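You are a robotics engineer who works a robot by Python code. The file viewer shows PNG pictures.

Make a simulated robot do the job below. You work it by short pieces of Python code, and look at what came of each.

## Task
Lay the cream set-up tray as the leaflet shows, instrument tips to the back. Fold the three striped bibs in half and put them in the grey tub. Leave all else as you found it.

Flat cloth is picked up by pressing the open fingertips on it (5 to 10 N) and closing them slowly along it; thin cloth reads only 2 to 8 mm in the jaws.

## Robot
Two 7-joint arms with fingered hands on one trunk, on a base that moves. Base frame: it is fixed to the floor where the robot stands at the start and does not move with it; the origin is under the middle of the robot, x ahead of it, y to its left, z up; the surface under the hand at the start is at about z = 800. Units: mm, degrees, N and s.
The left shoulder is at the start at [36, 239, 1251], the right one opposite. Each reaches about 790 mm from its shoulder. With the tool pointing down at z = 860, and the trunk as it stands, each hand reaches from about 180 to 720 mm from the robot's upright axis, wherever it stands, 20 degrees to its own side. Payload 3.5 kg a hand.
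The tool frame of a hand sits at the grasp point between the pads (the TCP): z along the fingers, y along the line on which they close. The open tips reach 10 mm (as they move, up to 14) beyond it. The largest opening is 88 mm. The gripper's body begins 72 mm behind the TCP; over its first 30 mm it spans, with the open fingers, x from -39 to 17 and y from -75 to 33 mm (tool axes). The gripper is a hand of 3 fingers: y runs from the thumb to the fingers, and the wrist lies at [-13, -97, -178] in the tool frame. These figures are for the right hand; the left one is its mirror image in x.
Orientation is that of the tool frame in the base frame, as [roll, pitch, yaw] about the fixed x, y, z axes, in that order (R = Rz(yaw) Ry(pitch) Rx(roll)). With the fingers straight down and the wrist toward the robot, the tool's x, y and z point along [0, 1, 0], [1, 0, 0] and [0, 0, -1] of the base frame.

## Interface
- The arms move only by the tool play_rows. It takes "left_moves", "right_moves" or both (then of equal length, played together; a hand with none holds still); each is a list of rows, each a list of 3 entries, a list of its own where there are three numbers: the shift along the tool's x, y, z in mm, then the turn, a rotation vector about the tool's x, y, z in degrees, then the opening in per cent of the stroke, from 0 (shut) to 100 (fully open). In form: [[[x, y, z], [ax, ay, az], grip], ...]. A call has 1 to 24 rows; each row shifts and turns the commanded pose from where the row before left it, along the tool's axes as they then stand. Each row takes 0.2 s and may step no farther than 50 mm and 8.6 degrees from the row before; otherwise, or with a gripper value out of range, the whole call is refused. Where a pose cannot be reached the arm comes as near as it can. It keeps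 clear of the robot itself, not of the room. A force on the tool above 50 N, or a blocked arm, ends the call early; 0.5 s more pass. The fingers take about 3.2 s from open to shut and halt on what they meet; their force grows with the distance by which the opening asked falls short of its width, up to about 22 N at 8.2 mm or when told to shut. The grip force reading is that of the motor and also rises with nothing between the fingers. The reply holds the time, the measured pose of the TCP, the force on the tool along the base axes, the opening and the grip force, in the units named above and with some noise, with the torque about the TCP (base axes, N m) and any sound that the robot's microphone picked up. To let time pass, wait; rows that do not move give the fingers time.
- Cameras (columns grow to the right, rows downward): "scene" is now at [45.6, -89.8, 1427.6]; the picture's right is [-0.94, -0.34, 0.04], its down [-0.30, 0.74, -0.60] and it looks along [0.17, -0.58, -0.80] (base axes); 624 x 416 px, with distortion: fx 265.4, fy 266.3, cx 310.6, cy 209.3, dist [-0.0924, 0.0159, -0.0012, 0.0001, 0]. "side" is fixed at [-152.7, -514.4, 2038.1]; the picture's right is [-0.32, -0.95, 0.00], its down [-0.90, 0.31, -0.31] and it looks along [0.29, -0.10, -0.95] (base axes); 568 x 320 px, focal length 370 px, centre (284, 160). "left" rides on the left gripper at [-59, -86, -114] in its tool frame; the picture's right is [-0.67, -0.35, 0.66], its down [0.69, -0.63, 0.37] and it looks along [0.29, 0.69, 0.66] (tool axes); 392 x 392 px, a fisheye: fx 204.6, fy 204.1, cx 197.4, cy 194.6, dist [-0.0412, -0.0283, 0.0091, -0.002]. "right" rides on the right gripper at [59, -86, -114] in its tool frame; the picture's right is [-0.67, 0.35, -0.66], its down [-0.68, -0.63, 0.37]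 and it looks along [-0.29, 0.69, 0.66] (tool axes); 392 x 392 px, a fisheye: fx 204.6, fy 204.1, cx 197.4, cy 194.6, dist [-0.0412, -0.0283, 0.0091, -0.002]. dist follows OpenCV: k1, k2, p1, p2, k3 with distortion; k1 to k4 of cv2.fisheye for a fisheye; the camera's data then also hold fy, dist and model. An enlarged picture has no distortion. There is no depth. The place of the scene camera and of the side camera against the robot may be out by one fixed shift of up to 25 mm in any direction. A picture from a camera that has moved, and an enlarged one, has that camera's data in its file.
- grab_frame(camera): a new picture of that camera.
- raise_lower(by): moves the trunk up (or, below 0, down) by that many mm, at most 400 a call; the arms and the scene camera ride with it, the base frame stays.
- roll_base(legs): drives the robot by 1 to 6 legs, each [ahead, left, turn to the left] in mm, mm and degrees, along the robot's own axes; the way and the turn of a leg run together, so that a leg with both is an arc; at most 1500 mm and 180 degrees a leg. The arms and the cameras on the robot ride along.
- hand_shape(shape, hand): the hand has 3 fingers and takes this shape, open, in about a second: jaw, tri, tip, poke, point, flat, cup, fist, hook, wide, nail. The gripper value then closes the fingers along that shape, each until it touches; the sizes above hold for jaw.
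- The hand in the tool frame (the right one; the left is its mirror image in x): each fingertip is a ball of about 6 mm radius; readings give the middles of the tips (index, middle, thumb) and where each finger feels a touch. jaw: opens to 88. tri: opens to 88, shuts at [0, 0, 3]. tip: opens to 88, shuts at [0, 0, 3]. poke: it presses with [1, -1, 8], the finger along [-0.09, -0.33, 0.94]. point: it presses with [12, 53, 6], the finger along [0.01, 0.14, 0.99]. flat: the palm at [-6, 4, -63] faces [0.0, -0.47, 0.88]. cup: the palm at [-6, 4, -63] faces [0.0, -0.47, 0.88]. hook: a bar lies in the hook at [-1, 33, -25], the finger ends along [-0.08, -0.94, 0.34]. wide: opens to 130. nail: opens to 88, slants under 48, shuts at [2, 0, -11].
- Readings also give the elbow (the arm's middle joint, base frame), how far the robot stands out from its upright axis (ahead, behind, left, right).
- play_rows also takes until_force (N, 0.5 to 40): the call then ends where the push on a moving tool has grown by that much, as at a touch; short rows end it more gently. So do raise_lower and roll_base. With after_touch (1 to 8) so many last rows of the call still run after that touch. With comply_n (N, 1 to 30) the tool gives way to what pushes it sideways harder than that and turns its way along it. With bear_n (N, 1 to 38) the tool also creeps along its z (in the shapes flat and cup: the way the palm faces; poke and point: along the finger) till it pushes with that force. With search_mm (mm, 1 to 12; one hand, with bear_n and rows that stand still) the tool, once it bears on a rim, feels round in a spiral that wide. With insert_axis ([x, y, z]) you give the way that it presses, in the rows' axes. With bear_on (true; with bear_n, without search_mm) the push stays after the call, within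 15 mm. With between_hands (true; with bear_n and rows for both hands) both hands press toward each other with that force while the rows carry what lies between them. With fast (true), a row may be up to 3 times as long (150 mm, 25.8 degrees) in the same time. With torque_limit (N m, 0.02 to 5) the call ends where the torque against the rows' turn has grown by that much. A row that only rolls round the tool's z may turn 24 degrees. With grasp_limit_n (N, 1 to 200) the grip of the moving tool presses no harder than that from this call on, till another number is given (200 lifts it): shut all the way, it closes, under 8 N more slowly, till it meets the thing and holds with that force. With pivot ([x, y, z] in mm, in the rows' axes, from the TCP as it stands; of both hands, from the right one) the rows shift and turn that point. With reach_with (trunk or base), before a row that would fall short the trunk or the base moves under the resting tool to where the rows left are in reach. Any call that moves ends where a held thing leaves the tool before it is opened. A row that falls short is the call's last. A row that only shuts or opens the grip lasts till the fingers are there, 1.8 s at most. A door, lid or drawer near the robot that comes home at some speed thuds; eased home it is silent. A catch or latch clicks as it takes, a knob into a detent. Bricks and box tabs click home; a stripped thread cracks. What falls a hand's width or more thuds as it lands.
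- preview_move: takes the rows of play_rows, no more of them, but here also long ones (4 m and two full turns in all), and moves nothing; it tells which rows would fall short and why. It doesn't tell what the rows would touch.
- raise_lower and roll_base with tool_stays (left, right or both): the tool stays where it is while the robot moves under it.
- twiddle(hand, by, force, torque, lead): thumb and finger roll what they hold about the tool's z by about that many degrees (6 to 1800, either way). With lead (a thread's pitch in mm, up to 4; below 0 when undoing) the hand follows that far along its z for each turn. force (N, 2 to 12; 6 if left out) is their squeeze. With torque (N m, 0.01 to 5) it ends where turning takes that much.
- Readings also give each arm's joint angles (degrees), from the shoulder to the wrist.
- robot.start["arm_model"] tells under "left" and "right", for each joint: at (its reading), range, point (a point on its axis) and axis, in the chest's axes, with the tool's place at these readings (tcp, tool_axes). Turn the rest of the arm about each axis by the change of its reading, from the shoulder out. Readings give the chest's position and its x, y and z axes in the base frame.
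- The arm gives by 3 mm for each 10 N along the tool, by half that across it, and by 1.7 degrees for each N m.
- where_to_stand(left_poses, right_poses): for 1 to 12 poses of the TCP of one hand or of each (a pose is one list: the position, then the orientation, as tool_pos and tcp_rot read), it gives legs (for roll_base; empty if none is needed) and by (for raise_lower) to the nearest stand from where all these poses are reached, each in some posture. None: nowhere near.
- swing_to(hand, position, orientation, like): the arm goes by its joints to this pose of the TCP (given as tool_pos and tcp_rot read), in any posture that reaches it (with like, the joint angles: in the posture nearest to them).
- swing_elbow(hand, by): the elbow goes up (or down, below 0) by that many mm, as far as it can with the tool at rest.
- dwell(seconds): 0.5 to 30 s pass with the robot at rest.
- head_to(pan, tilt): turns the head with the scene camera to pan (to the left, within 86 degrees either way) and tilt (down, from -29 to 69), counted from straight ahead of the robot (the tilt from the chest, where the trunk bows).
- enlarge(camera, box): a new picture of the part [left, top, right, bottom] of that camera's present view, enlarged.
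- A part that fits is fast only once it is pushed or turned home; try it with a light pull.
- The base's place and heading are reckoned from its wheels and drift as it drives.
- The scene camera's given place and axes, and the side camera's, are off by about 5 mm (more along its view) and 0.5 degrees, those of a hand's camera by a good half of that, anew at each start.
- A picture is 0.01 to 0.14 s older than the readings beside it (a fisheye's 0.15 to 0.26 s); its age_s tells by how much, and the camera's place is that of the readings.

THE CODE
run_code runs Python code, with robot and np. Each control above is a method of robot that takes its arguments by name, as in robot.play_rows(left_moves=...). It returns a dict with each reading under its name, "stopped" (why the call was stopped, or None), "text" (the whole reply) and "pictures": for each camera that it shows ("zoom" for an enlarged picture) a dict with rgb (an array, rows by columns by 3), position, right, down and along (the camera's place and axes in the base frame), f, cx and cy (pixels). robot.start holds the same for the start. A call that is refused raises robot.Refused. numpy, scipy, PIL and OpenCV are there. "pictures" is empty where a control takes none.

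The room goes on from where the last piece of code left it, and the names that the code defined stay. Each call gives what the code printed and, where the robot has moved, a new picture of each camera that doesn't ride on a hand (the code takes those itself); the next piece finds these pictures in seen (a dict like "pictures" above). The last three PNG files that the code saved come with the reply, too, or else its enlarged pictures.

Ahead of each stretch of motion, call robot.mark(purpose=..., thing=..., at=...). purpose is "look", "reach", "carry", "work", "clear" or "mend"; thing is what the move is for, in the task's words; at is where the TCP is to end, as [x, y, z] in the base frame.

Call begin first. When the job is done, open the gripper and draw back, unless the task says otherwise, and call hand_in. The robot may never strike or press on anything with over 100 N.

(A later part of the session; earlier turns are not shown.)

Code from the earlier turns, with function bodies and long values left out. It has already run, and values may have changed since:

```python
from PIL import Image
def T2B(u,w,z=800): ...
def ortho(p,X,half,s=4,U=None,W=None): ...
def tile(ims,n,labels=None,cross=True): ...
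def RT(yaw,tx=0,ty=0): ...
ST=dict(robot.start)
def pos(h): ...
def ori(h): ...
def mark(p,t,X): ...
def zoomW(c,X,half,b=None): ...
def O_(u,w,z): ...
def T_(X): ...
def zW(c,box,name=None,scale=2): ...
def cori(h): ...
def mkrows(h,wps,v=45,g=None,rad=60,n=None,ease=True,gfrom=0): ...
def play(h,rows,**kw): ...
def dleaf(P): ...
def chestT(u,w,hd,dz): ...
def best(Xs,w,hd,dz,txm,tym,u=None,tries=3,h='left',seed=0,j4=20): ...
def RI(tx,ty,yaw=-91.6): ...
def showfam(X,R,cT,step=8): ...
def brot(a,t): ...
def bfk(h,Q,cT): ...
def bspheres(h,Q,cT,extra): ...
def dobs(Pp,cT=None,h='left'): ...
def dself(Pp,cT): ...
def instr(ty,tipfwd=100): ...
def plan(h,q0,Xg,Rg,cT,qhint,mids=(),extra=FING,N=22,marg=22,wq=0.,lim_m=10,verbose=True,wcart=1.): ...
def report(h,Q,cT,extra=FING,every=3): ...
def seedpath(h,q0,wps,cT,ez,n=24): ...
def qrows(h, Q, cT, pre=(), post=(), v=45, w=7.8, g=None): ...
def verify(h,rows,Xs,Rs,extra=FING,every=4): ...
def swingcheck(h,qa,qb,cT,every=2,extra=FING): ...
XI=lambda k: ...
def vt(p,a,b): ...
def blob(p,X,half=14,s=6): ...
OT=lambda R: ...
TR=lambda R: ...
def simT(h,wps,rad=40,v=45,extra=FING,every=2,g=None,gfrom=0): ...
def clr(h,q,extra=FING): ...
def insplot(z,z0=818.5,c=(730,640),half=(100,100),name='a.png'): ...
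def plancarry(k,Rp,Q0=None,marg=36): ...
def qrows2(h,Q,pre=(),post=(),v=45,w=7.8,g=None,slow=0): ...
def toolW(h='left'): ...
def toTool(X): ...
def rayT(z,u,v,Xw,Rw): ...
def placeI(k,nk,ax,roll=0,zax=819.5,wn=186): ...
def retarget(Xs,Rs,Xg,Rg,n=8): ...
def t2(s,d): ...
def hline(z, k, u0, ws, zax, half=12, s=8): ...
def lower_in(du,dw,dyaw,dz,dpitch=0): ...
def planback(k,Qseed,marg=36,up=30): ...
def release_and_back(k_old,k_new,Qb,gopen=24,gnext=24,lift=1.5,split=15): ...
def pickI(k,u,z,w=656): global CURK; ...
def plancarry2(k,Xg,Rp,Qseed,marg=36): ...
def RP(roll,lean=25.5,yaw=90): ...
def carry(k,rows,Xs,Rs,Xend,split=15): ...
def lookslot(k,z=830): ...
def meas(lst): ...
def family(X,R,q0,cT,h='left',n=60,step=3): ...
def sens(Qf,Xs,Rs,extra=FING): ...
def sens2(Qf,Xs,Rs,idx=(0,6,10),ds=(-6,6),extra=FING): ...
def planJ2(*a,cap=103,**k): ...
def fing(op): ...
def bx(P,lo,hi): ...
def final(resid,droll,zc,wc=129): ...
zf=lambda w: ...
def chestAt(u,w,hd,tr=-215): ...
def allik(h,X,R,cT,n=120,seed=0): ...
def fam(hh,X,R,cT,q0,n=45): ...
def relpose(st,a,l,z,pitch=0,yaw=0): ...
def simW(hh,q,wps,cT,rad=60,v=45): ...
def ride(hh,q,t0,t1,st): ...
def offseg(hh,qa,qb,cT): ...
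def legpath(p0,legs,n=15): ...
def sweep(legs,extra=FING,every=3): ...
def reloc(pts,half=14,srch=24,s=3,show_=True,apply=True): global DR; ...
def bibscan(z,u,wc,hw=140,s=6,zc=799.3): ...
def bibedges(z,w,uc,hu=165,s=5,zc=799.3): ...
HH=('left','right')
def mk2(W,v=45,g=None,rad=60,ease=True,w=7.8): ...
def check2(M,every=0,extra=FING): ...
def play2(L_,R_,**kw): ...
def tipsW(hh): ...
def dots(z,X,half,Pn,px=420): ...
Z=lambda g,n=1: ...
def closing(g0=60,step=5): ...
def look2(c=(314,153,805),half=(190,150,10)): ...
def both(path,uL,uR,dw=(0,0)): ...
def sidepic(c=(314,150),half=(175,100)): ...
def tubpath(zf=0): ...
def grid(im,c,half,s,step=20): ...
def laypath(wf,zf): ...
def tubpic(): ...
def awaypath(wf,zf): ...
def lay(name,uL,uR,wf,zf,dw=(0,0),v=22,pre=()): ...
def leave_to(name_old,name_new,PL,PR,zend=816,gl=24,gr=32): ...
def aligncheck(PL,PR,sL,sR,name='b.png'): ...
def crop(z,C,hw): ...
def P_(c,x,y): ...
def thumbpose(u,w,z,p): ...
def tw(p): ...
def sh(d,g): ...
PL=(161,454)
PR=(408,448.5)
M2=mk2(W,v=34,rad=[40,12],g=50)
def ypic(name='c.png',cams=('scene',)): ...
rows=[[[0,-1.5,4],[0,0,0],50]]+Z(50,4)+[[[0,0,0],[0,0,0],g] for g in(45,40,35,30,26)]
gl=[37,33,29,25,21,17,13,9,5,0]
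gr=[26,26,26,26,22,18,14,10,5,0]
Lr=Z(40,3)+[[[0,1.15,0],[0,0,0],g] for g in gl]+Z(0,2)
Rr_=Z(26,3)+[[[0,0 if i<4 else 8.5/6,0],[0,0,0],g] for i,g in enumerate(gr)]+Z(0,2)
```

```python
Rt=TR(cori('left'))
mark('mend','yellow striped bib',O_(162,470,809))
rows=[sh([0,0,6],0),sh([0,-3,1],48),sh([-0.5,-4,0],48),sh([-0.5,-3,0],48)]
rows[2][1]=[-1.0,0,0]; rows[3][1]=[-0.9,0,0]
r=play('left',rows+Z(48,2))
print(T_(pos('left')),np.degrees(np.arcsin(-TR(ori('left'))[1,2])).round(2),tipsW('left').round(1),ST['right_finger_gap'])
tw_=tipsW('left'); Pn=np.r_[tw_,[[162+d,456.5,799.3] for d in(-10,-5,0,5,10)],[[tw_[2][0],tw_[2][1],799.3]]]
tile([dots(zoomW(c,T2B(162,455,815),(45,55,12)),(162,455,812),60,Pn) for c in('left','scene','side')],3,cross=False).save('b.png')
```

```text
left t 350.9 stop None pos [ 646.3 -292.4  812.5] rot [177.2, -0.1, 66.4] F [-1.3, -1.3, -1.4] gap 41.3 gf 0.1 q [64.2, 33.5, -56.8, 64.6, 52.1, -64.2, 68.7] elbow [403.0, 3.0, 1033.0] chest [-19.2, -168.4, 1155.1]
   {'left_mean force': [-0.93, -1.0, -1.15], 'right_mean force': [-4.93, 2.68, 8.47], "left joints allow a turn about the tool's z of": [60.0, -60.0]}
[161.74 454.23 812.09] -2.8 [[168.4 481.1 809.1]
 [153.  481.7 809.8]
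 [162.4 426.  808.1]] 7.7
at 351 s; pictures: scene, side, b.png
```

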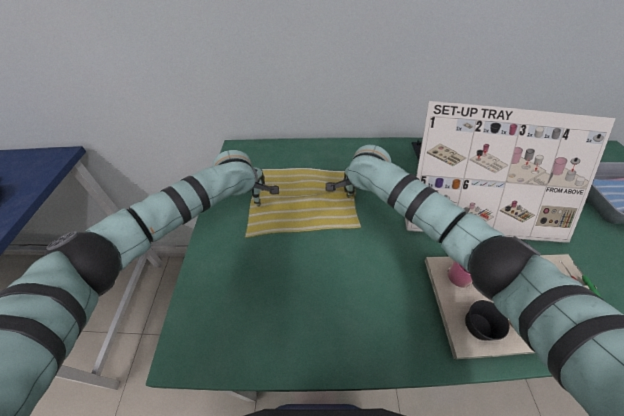

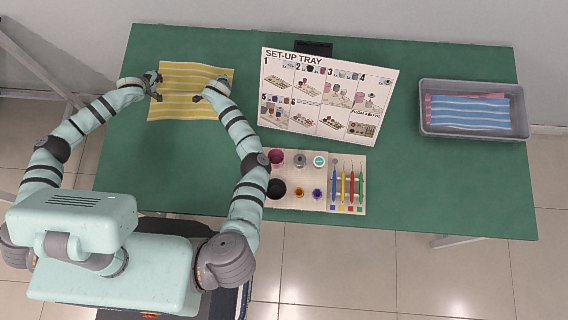

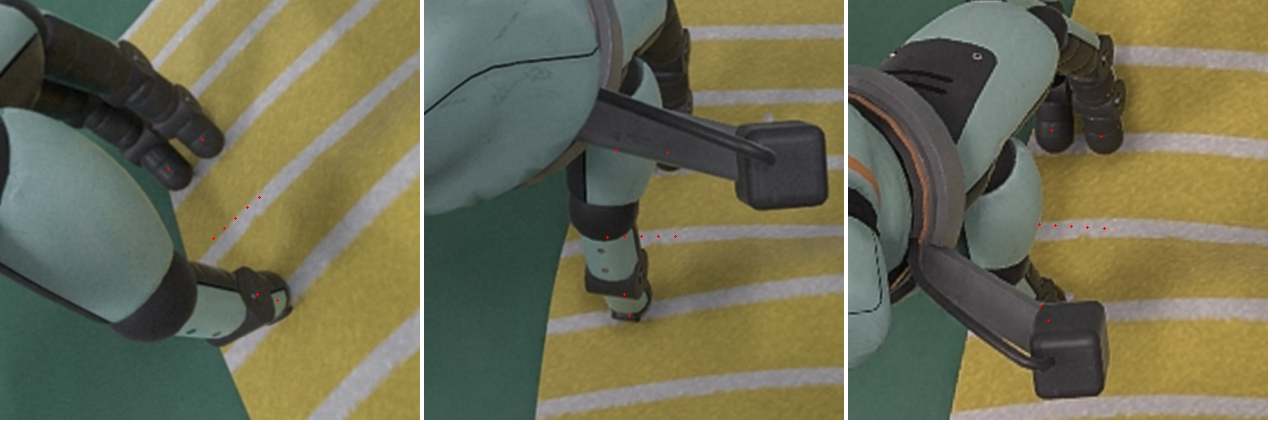

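```python
r=play('left',[[[0,0,1.5],[0,0,0],48]]+Z(48,3),bear_n=7)
print(ST['left_fingertips'],T_(pos('left')))
gl=[44,40,36,32,28,24,20,16,12,8,4,0]
r=play('left',Z(48,1)+[[[0,16/12,0],[0.06,0,0],g] for g in gl]+Z(0,2),bear_n=7,grasp_limit_n=18)
print(ST['left_fingertips'],T_(pos('left')),T_(pos('right')),ST['right_finger_gap'])
ypic(cams=('scene','side'))
tile([np.array(Image.fromarray(zW(hh,[120,120,330,330] if hh=='left' else [62,120,272,330])['rgb'].astype(np.uint8)).resize((600,600),Image.LANCZOS)) for hh in HH],2,cross=False).save('b.png')
```

```text
left t 352.2 stop None pos [ 647.3 -292.9  811.4] rot [177.5, -0.1, 66.4] F [-1.7, -0.3, 7.9] gap 41.9 gf 0.0 q [64.5, 32.9, -56.8, 63.2, 52.6, -63.8, 67.8] elbow [403.0, 0.0, 1033.0] chest [-20.3, -168.2, 1155.1]
   {'left_mean force': [-1.61, -0.38, 8.23], 'right_mean force': [-1.11, 1.22, 7.18], "left joints allow a turn about the tool's z of": [60.0, -60.0]}
[[-6.7, 26.7, 4.3], [8.7, 27.3, 3.6], [-0.4, -27.5, 1.4]] [161.79 455.35 810.99]
left t 355.7 stop None pos [ 661.  -299.5  811. ] rot [178.0, -0.2, 66.4] F [-5.4, 0.8, 5.5] gap 10.2 gf 17.6 q [66.7, 30.1, -56.6, 56.0, 54.2, -61.1, 63.0] elbow [403.0, -19.0, 1038.0] chest [-20.2, -168.3, 1155.1]
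   {'left_mean force': [-2.68, -0.05, 6.07], 'right_mean force': [-2.47, 1.75, 7.48], "left joints allow a turn about the tool's z of": [50.0, -50.0]}
[[-4.7, -4.6, 1.7], [8.9, 0.1, 2.8], [-0.1, -28.5, 1.7]] [162.32 470.55 810.59] [409.68 455.51 807.99] 7.8
at 356 s; pictures: scene, side, c.png, b.png
```

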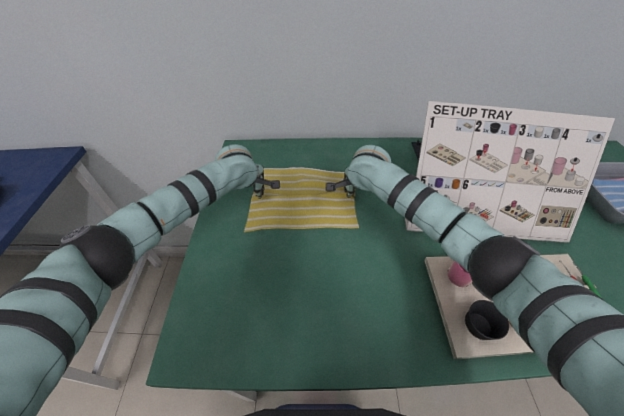

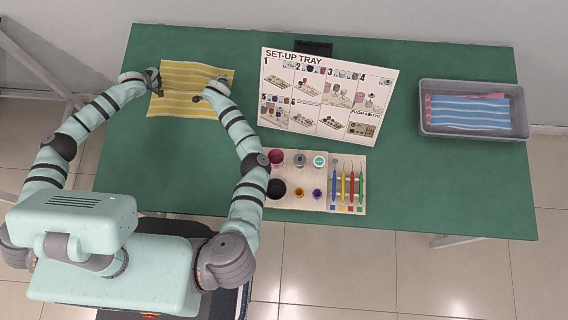

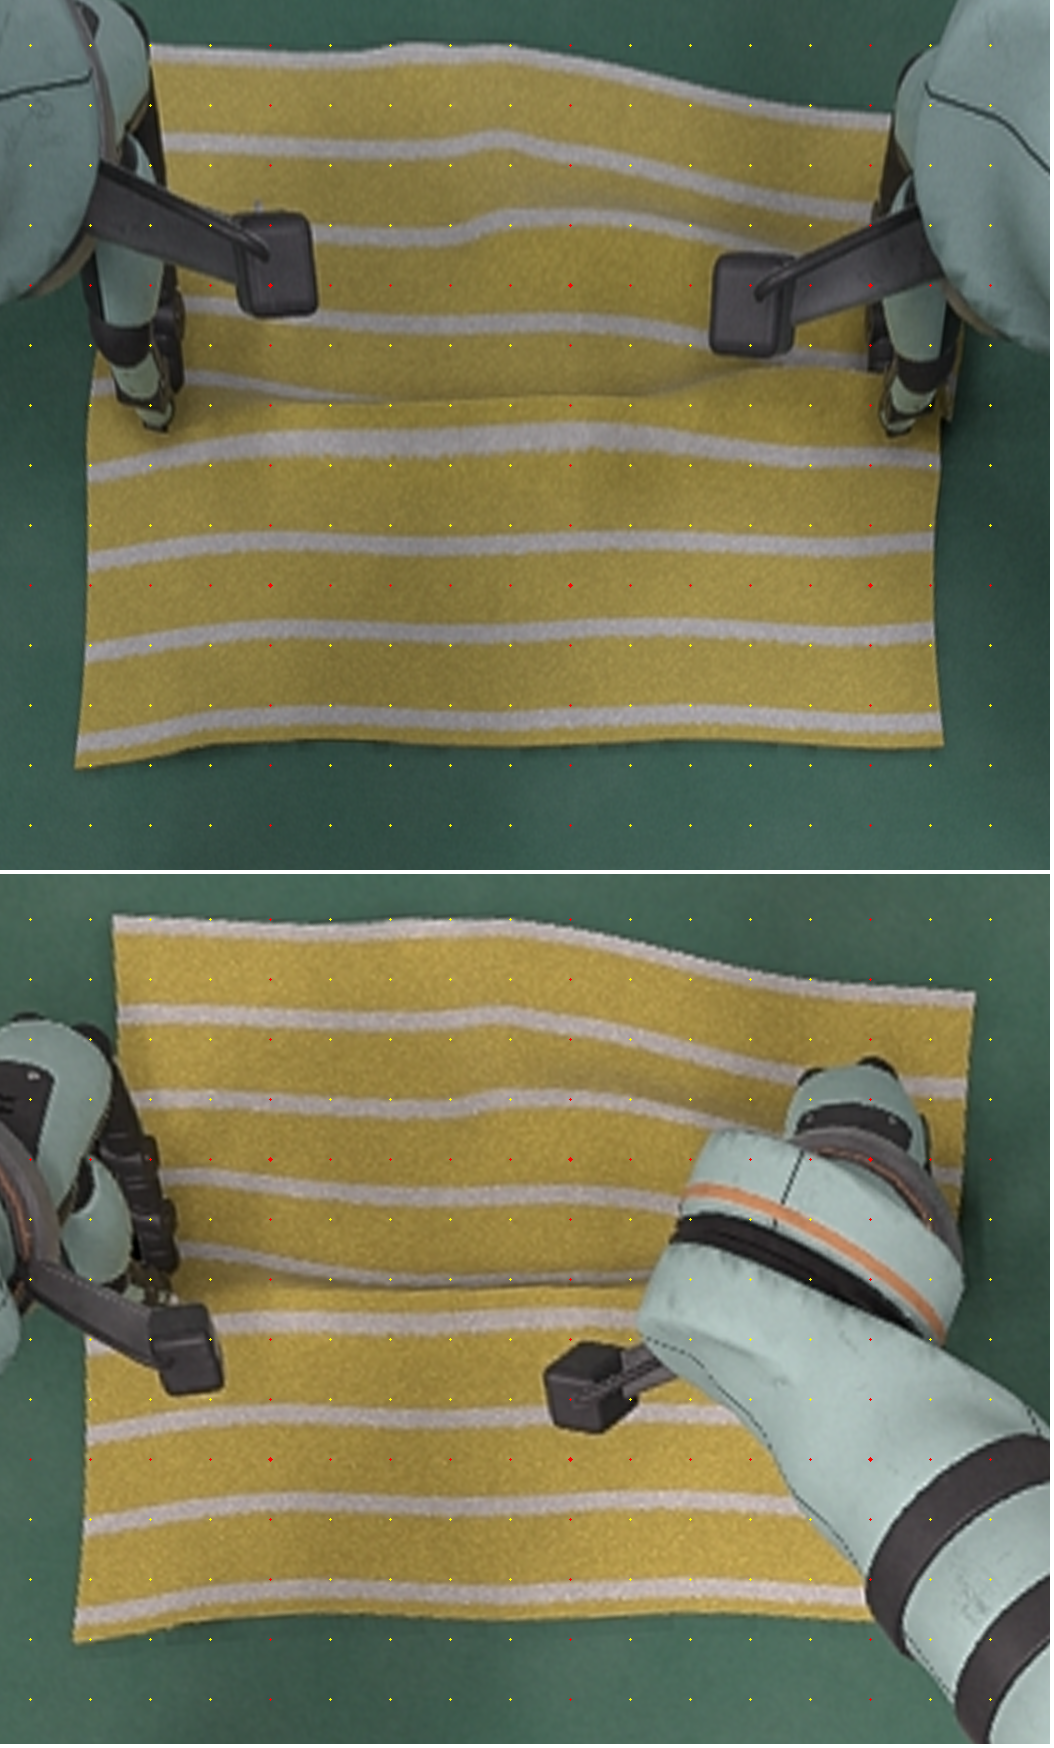

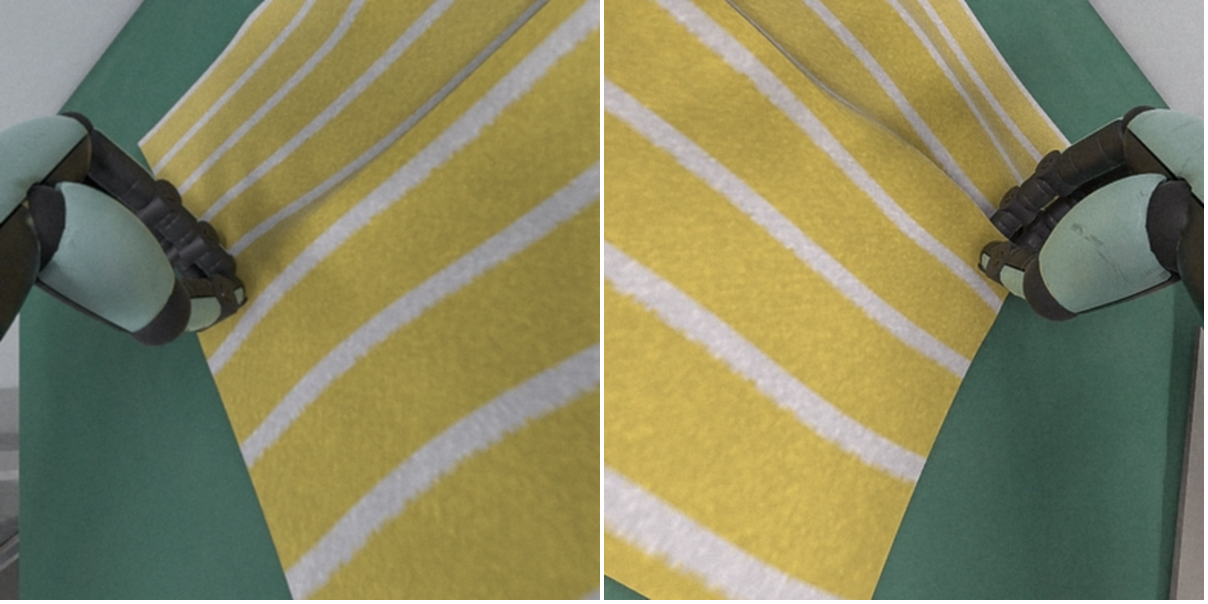

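```python
Rt=TR(cori('left'))
mark('mend','yellow striped bib',O_(162,476,810))
rows=[sh([0,0,5],0),sh([0,2,3],52),sh([0,3,0],52)]
rows[2][1]=[0.3,0,0]
r=play('left',rows+Z(52,2))
print(T_(pos('left')),np.degrees(np.arcsin(-TR(ori('left'))[1,2])).round(2),tipsW('left').round(1),ST['right_finger_gap'])
tw_=tipsW('left'); Pn=np.r_[tw_,[[162+d,468,799.3] for d in(-10,-5,0,5,10)],[[tw_[2][0],tw_[2][1],799.3]],[[tw_[0][0],tw_[0][1],799.3]]]
tile([dots(zoomW(c,T2B(162,472,815),(45,55,12)),(162,472,812),60,Pn) for c in('left','scene','side')],3,cross=False).save('b.png')
ypic(cams=('side',))
```

```text
left t 357.3 stop None pos [ 666.2 -301.   815.4] rot [177.9, -0.1, 66.4] F [-1.8, -1.0, -1.4] gap 43.8 gf 0.1 q [67.4, 29.8, -56.3, 54.8, 54.8, -60.9, 62.0] elbow [404.0, -22.0, 1041.0] chest [-19.1, -168.3, 1155.1]
   {'left_mean force': [-1.73, -1.11, -1.46], 'right_mean force': [-4.29, 1.69, 7.85], "left joints allow a turn about the tool's z of": [50.0, -50.0]}
[161.6  475.91 814.99] -2.1 [[166.7 504.6 812.5]
 [152.8 504.7 812.7]
 [161.8 446.8 811.2]] 7.8
at 357 s; pictures: scene, side, b.png, c.png
```

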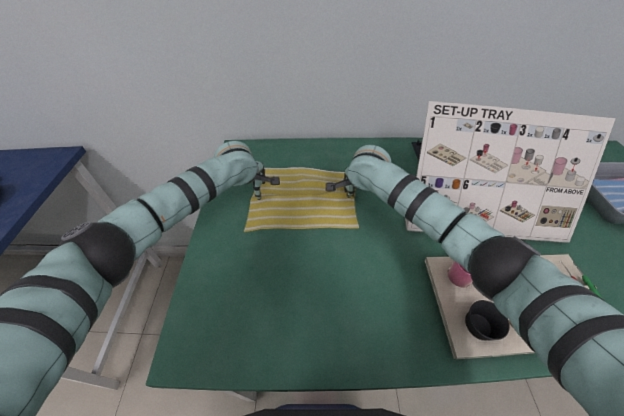

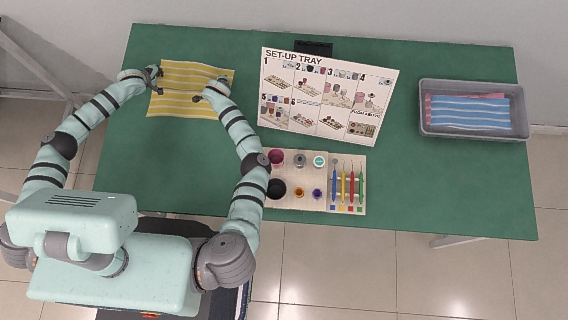

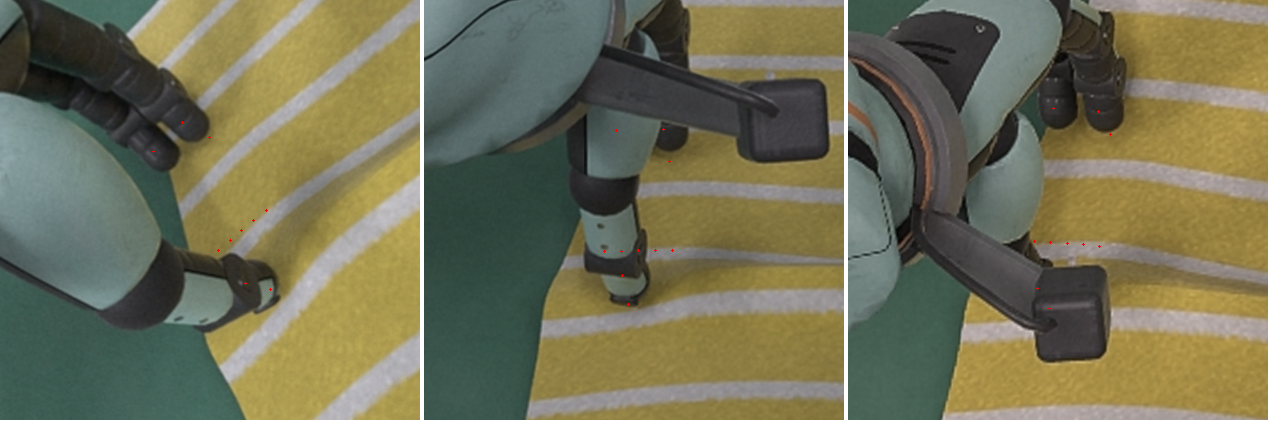

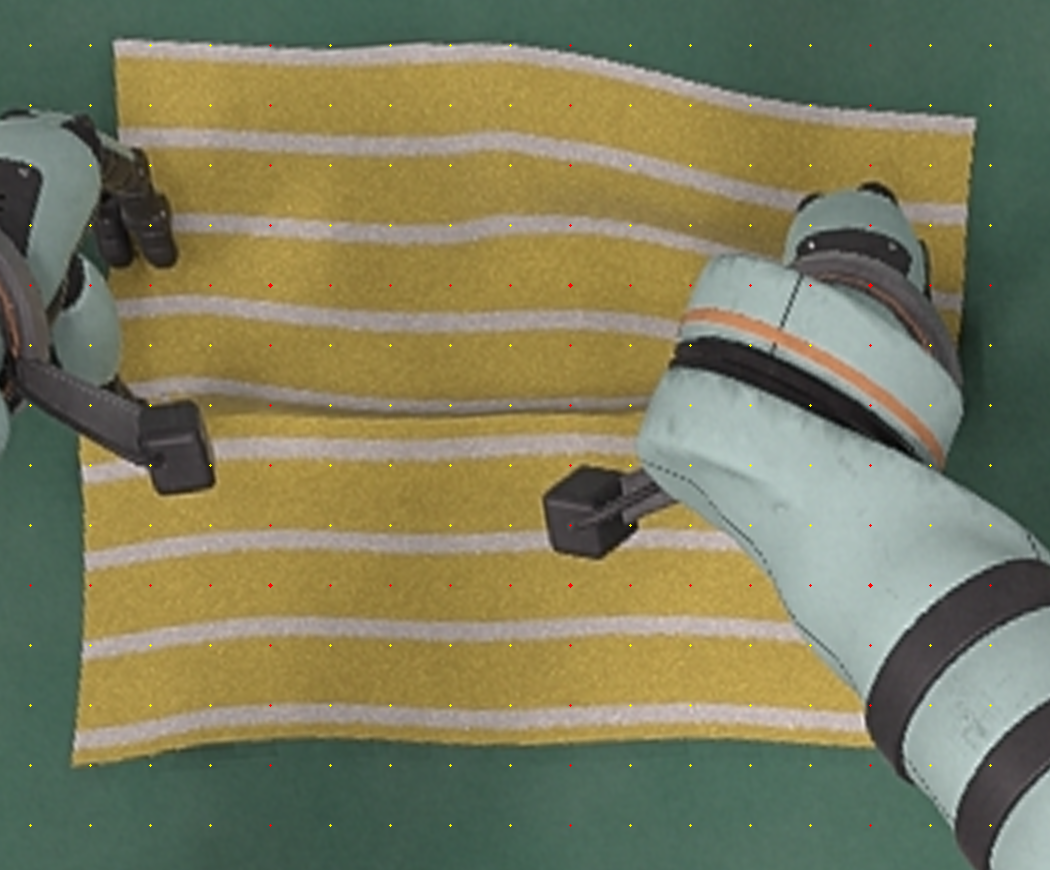

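```python
Rt=TR(cori('left'))
rows=[sh([0,-3,0],45),sh([0,-3,-1],45),sh([0,-0.5,-3],45)]; rows[0][1]=[0.3,0,0]
r=play('left',rows+Z(45,3),bear_n=7)
print(ST['left_fingertips'],T_(pos('left')))
r=play('left',Z(45,1)+closing(45,4),bear_n=7,grasp_limit_n=18)
print(ST['left_fingertips'],T_(pos('left')),T_(pos('right')),ST['right_finger_gap'])
ypic(cams=('scene','side'))
tile([np.array(Image.fromarray(zW(hh,[120,120,330,330] if hh=='left' else [62,120,272,330])['rgb'].astype(np.uint8)).resize((600,600),Image.LANCZOS)) for hh in HH],2,cross=False).save('b.png')
```

```text
left t 359.0 stop None pos [ 661.3 -299.3  810.7] rot [178.6, -0.1, 66.4] F [1.8, -0.8, 7.4] gap 38.7 gf 0.1 q [66.8, 29.9, -56.2, 55.4, 54.9, -61.4, 62.3] elbow [403.0, -20.0, 1038.0] chest [-19.7, -168.3, 1155.1]
   {'left_mean force': [0.67, -0.73, 9.13], 'right_mean force': [-2.78, 1.29, 7.38], "left joints allow a turn about the tool's z of": [50.0, -50.0]}
[[-5.0, 25.3, 4.0], [9.2, 25.1, 2.8], [0.8, -24.2, 1.5]] [162.02 470.74 810.29]
left t 362.3 stop stopped in row 11 (left hand): the held thing left the tool; the commanded pose is now the measured one pos [ 661.8 -300.   808.8] rot [178.2, -0.1, 66.3] F [-0.1, -1.5, 0.7] gap 7.8 gf 17.5 q [66.5, 30.0, -56.2, 56.0, 54.0, -61.2, 62.9] elbow [402.0, -19.0, 1036.0] chest [-18.3, -168.9, 1154.9]
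   {'left_mean force': [-0.72, -0.71, 6.46], 'right_mean force': [-2.83, 1.36, 7.22], "left joints allow a turn about the tool's z of": [50.0, -50.0], 'stopped in row 11 (left hand)': 'the held thing left the tool; the commanded pose is now the measured one'}
[[-4.7, 6.6, 2.5], [9.3, 9.1, 2.3], [-0.8, 0.0, 0.6]] [162.46 471.48 808.39] [409.23 455.53 808.29] 7.8
at 362 s; pictures: scene, side, c.png, b.png
```

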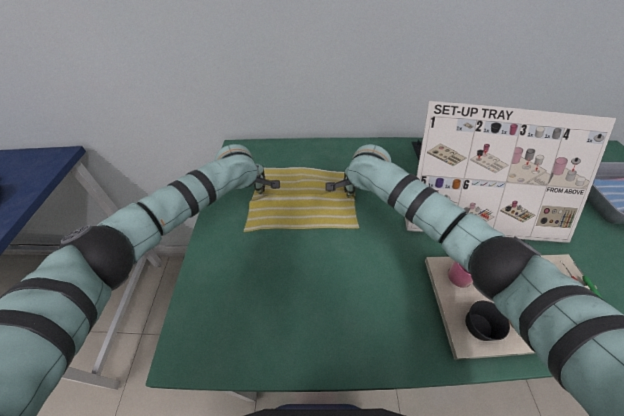

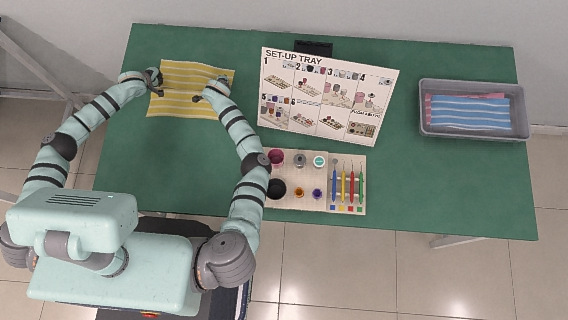

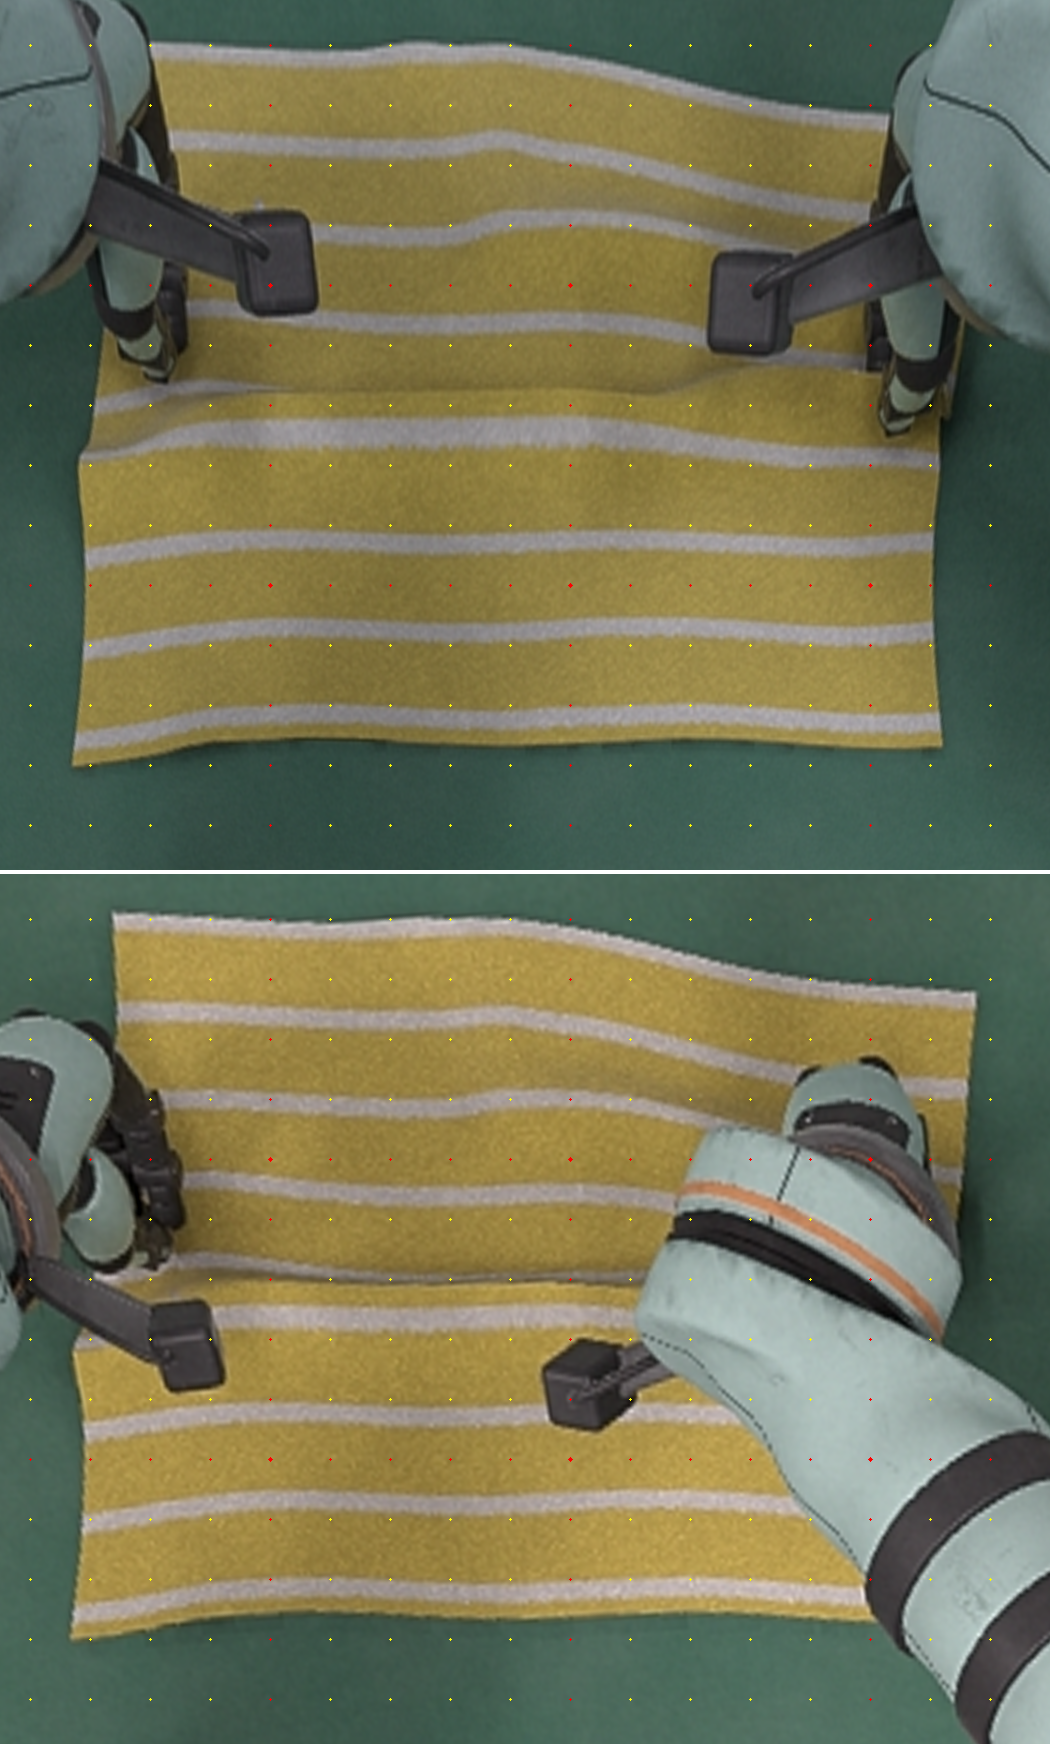

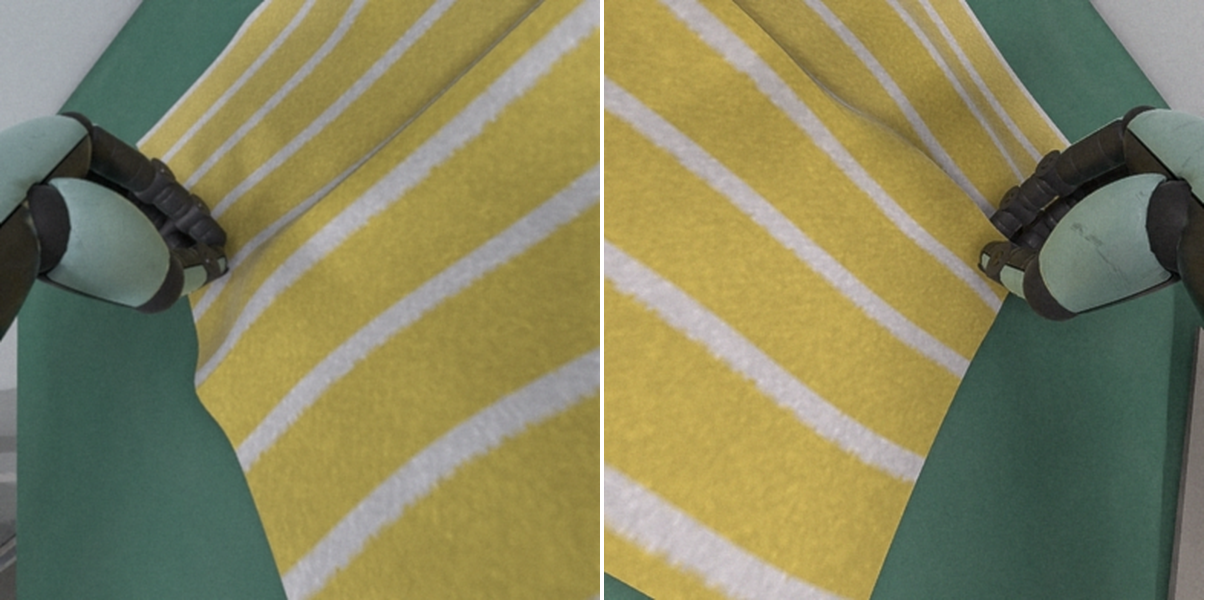

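```python
Rt=TR(cori('left')); X=T_(pos('left')); print(X,np.degrees(np.arcsin(-Rt[1,2])))
mark('mend','yellow striped bib',O_(162,472,811))
wp=[(X+[0,-1,14],RT(0,-2.5)),(np.array([162,447,824]),RT(0,-4.5)),(np.array([162,446.5,814.5]),RT(0,-4.5))]
rows,Xs,Rs=mkrows('left',[tw(p) for p in wp],v=7,g=45,rad=6)
rows[0][2]=0; print(len(rows))
r=play('left',rows+Z(45))
print(T_(pos('left')),np.degrees(np.arcsin(-TR(ori('left'))[1,2])).round(2),tipsW('left').round(1),ST['right_finger_gap'])
tw_=tipsW('left'); Pn=np.r_[tw_,[[tw_[2][0],tw_[2][1],799.3]],[[tw_[0][0],tw_[0][1],799.3]]]
tile([dots(zoomW(c,T2B(162,450,815),(45,55,12)),(162,450,812),60,Pn) for c in('left','scene','side')],3,cross=False).save('b.png')
```

```text
[162.46 471.48 808.39] -1.7999532255165986
8
left t 364.5 stop None pos [ 638.2 -289.4  814.1] rot [175.6, 0.0, 66.3] F [-1.1, 0.2, 0.2] gap 38.6 gf 0.0 q [61.8, 34.9, -55.5, 69.9, 48.9, -65.9, 71.8] elbow [400.0, 16.0, 1026.0] chest [-18.1, -168.8, 1155.0]
   {"left joints allow a turn about the tool's z of": [70.0, -70.0]}
[162.25 445.61 813.69] -4.4 [[167.5 471.6 811.5]
 [153.4 471.8 813.1]
 [162.7 420.7 809.7]] 7.8
at 364 s; pictures: scene, side, b.png
```

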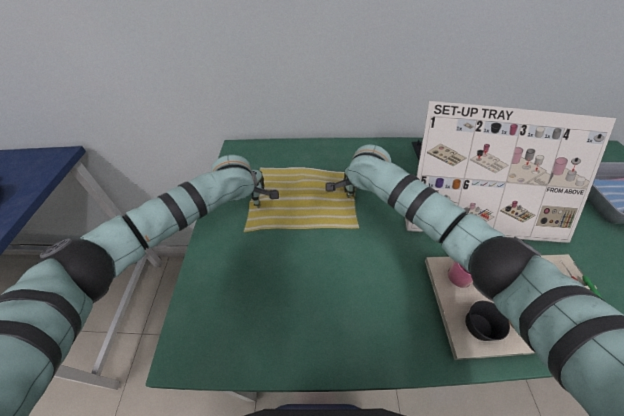

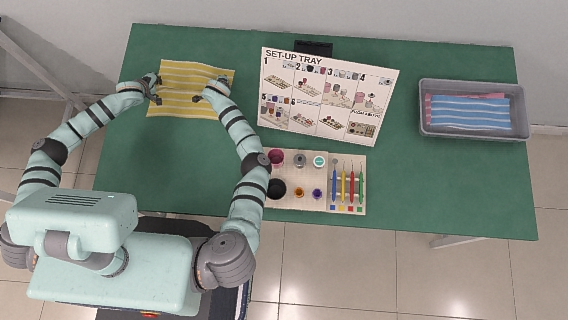

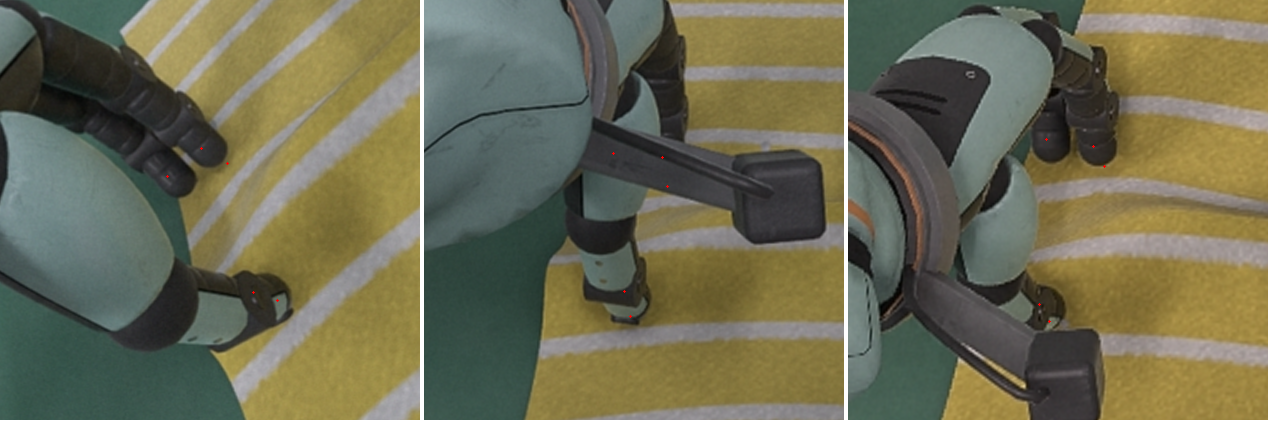

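```python
Rt=TR(cori('left'))
rows=[sh([0,0,-2.5],45)]+Z(45,3)+[sh([0,d,0],45) for d in(2,3.5,4,4,4,4,3,2)]+Z(45)
r=play('left',rows,bear_n=5.5)
print(T_(pos('left')),np.degrees(np.arcsin(-TR(ori('left'))[1,2])).round(2),tipsW('left').round(1),ST['right_finger_gap'])
def lpic():
    tw_=tipsW('left'); Pn=np.r_[tw_,[[tw_[2][0],tw_[2][1],799.3]],[[tw_[0][0],tw_[0][1],799.3]]]
    tile([dots(zoomW(c,T2B(162,470,815),(45,55,12)),(162,470,812),60,Pn) for c in('left','scene','side','right')],2,cross=False).save('b.png')
lpic(); ypic(cams=('scene','side'))
```

```text
left t 367.6 stop None pos [ 662.7 -299.6  812. ] rot [175.7, 0.0, 66.4] F [-3.0, -0.8, 1.8] gap 37.0 gf 0.1 q [65.2, 30.8, -55.5, 58.6, 50.3, -60.4, 65.0] elbow [401.0, -12.0, 1032.0] chest [-18.8, -168.7, 1155.0]
   {"left joints allow a turn about the tool's z of": [50.0, -50.0]}
[161.73 472.15 811.59] -4.3 [[167.  498.1 809.3]
 [152.9 498.3 811. ]
 [162.  449.2 808.2]] 7.7
at 368 s; pictures: scene, side, b.png, c.png
```

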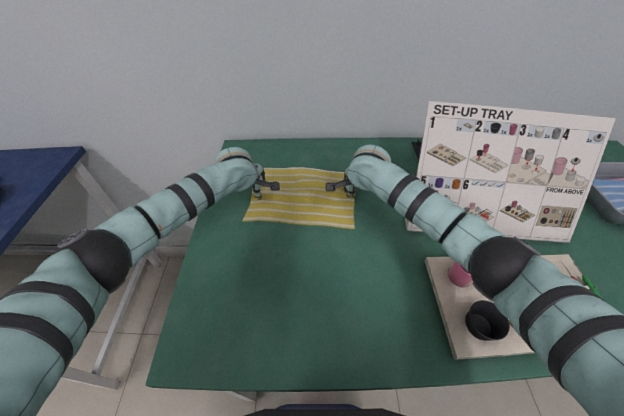

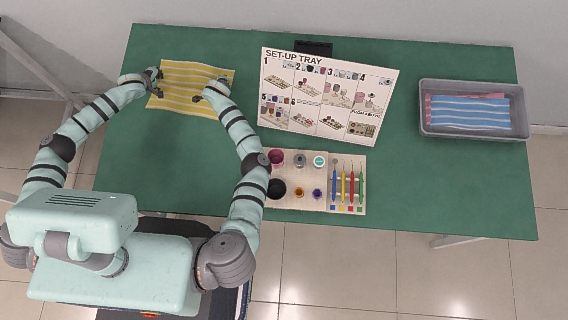

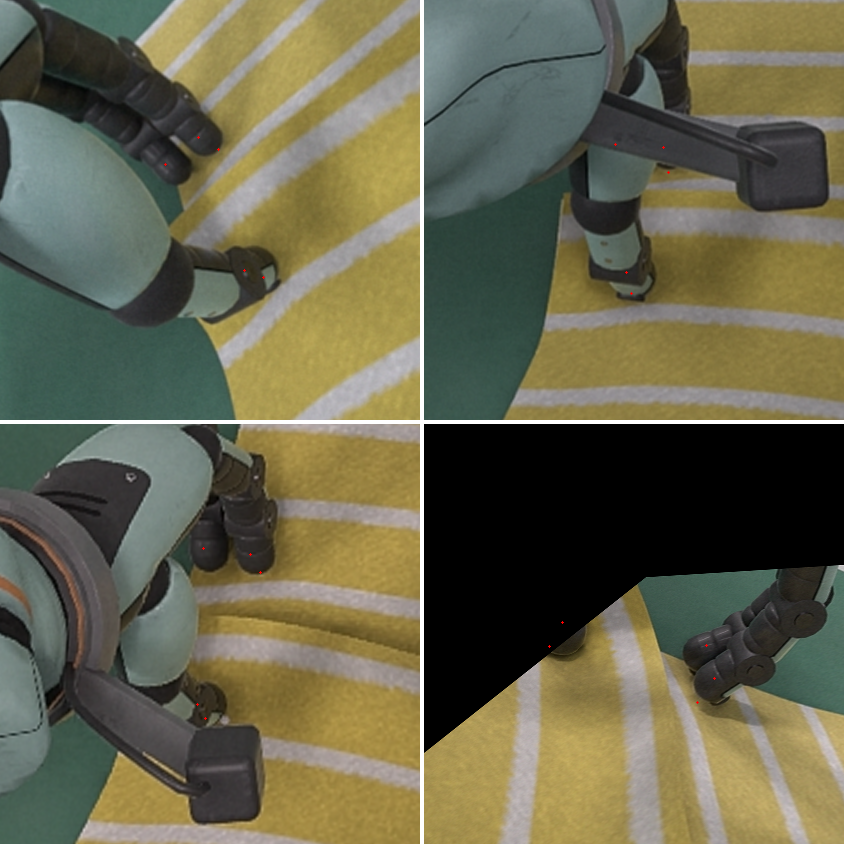

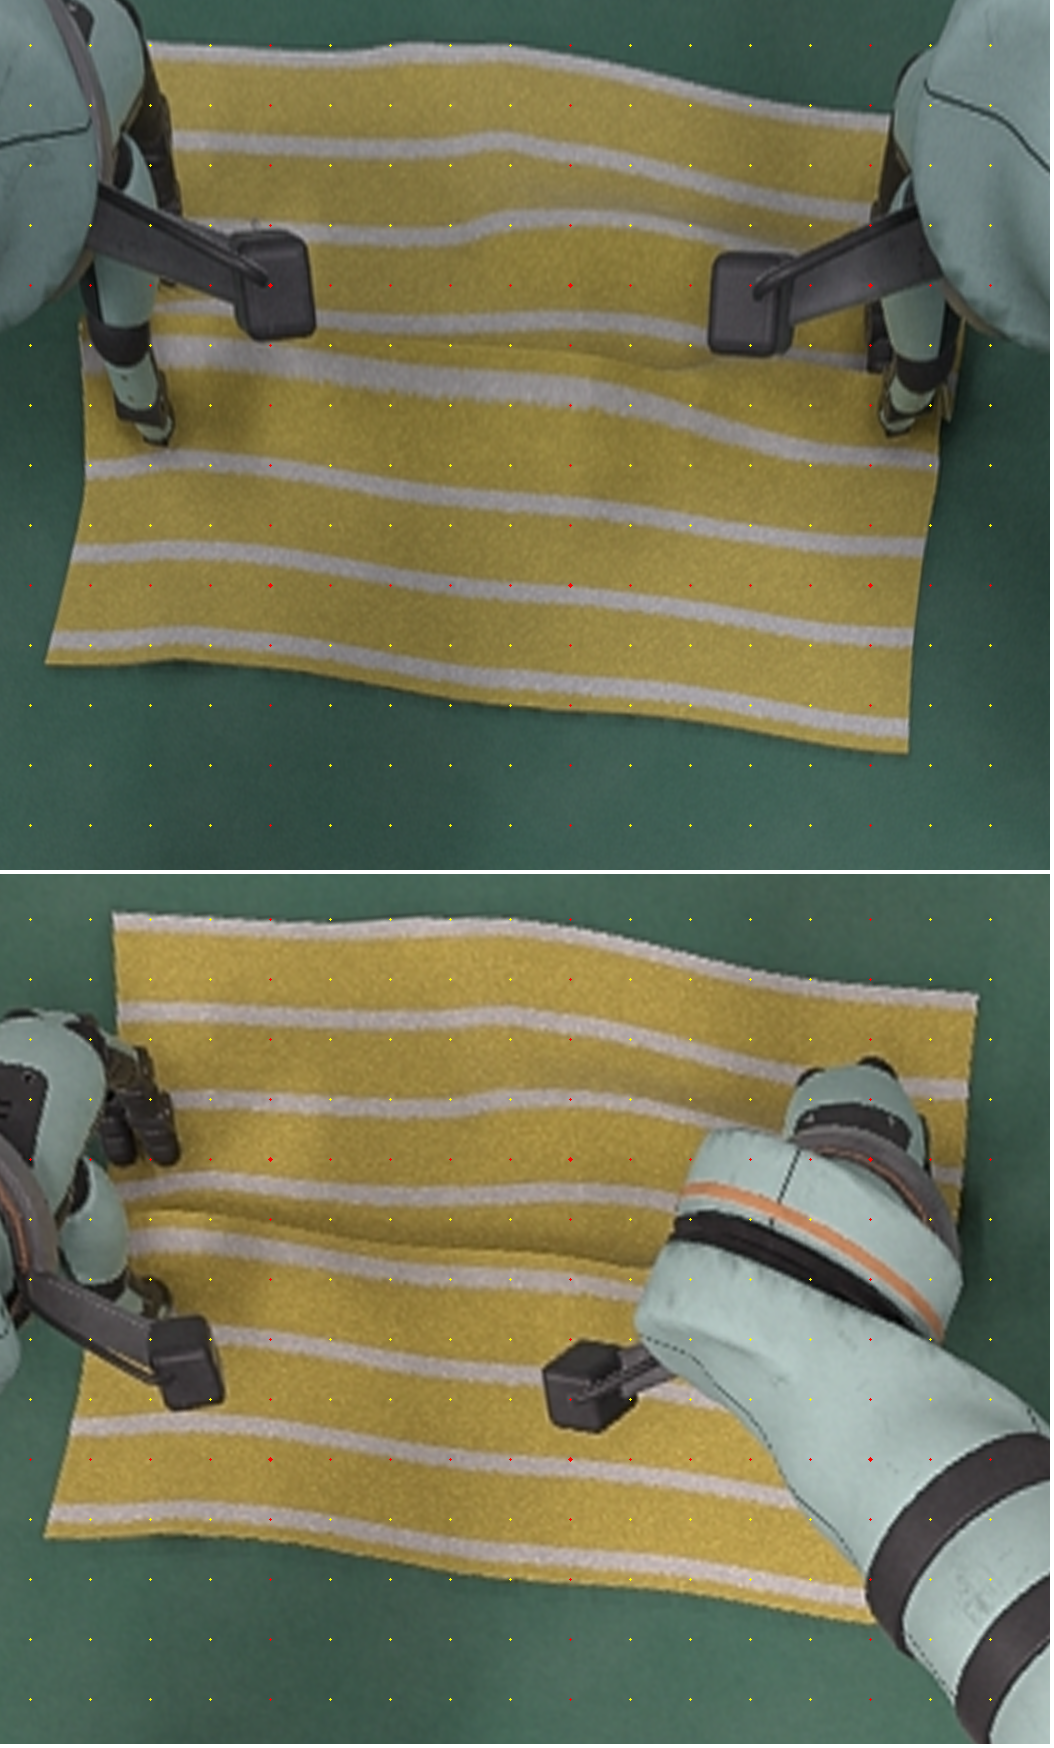

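```python
Rt=TR(cori('left'))
mark('mend','yellow striped bib',O_(162,483,810))
rows=[sh([0,0,6],45),sh([0,3,5],25),sh([0,4.5,1],25),sh([0,3,-1],25),sh([0,0,-5],25),sh([0,0,-4],25)]
for i in(1,2,3): rows[i][1]=[0.85,0,0]
r=play('left',rows+Z(25))
print(T_(pos('left')),np.degrees(np.arcsin(-TR(ori('left'))[1,2])).round(2),tipsW('left').round(1),ST['right_finger_gap'])
lpic(); ypic(cams=('side',))
```

```text
left t 369.5 stop None pos [ 672.3 -304.7  812.7] rot [178.1, -0.1, 66.3] F [-2.7, -0.3, 1.5] gap 22.7 gf 0.1 q [67.9, 27.9, -54.9, 50.9, 54.6, -59.6, 59.1] elbow [401.0, -32.0, 1040.0] chest [-18.4, -168.9, 1155.0]
   {"left joints allow a turn about the tool's z of": [40.0, -40.0]}
[162.53 482.99 812.29] -1.9 [[167.6 499.6 809.2]
 [153.4 500.4 810. ]
 [163.  463.1 808.7]] 7.7
at 369 s; pictures: scene, side, b.png, c.png
```

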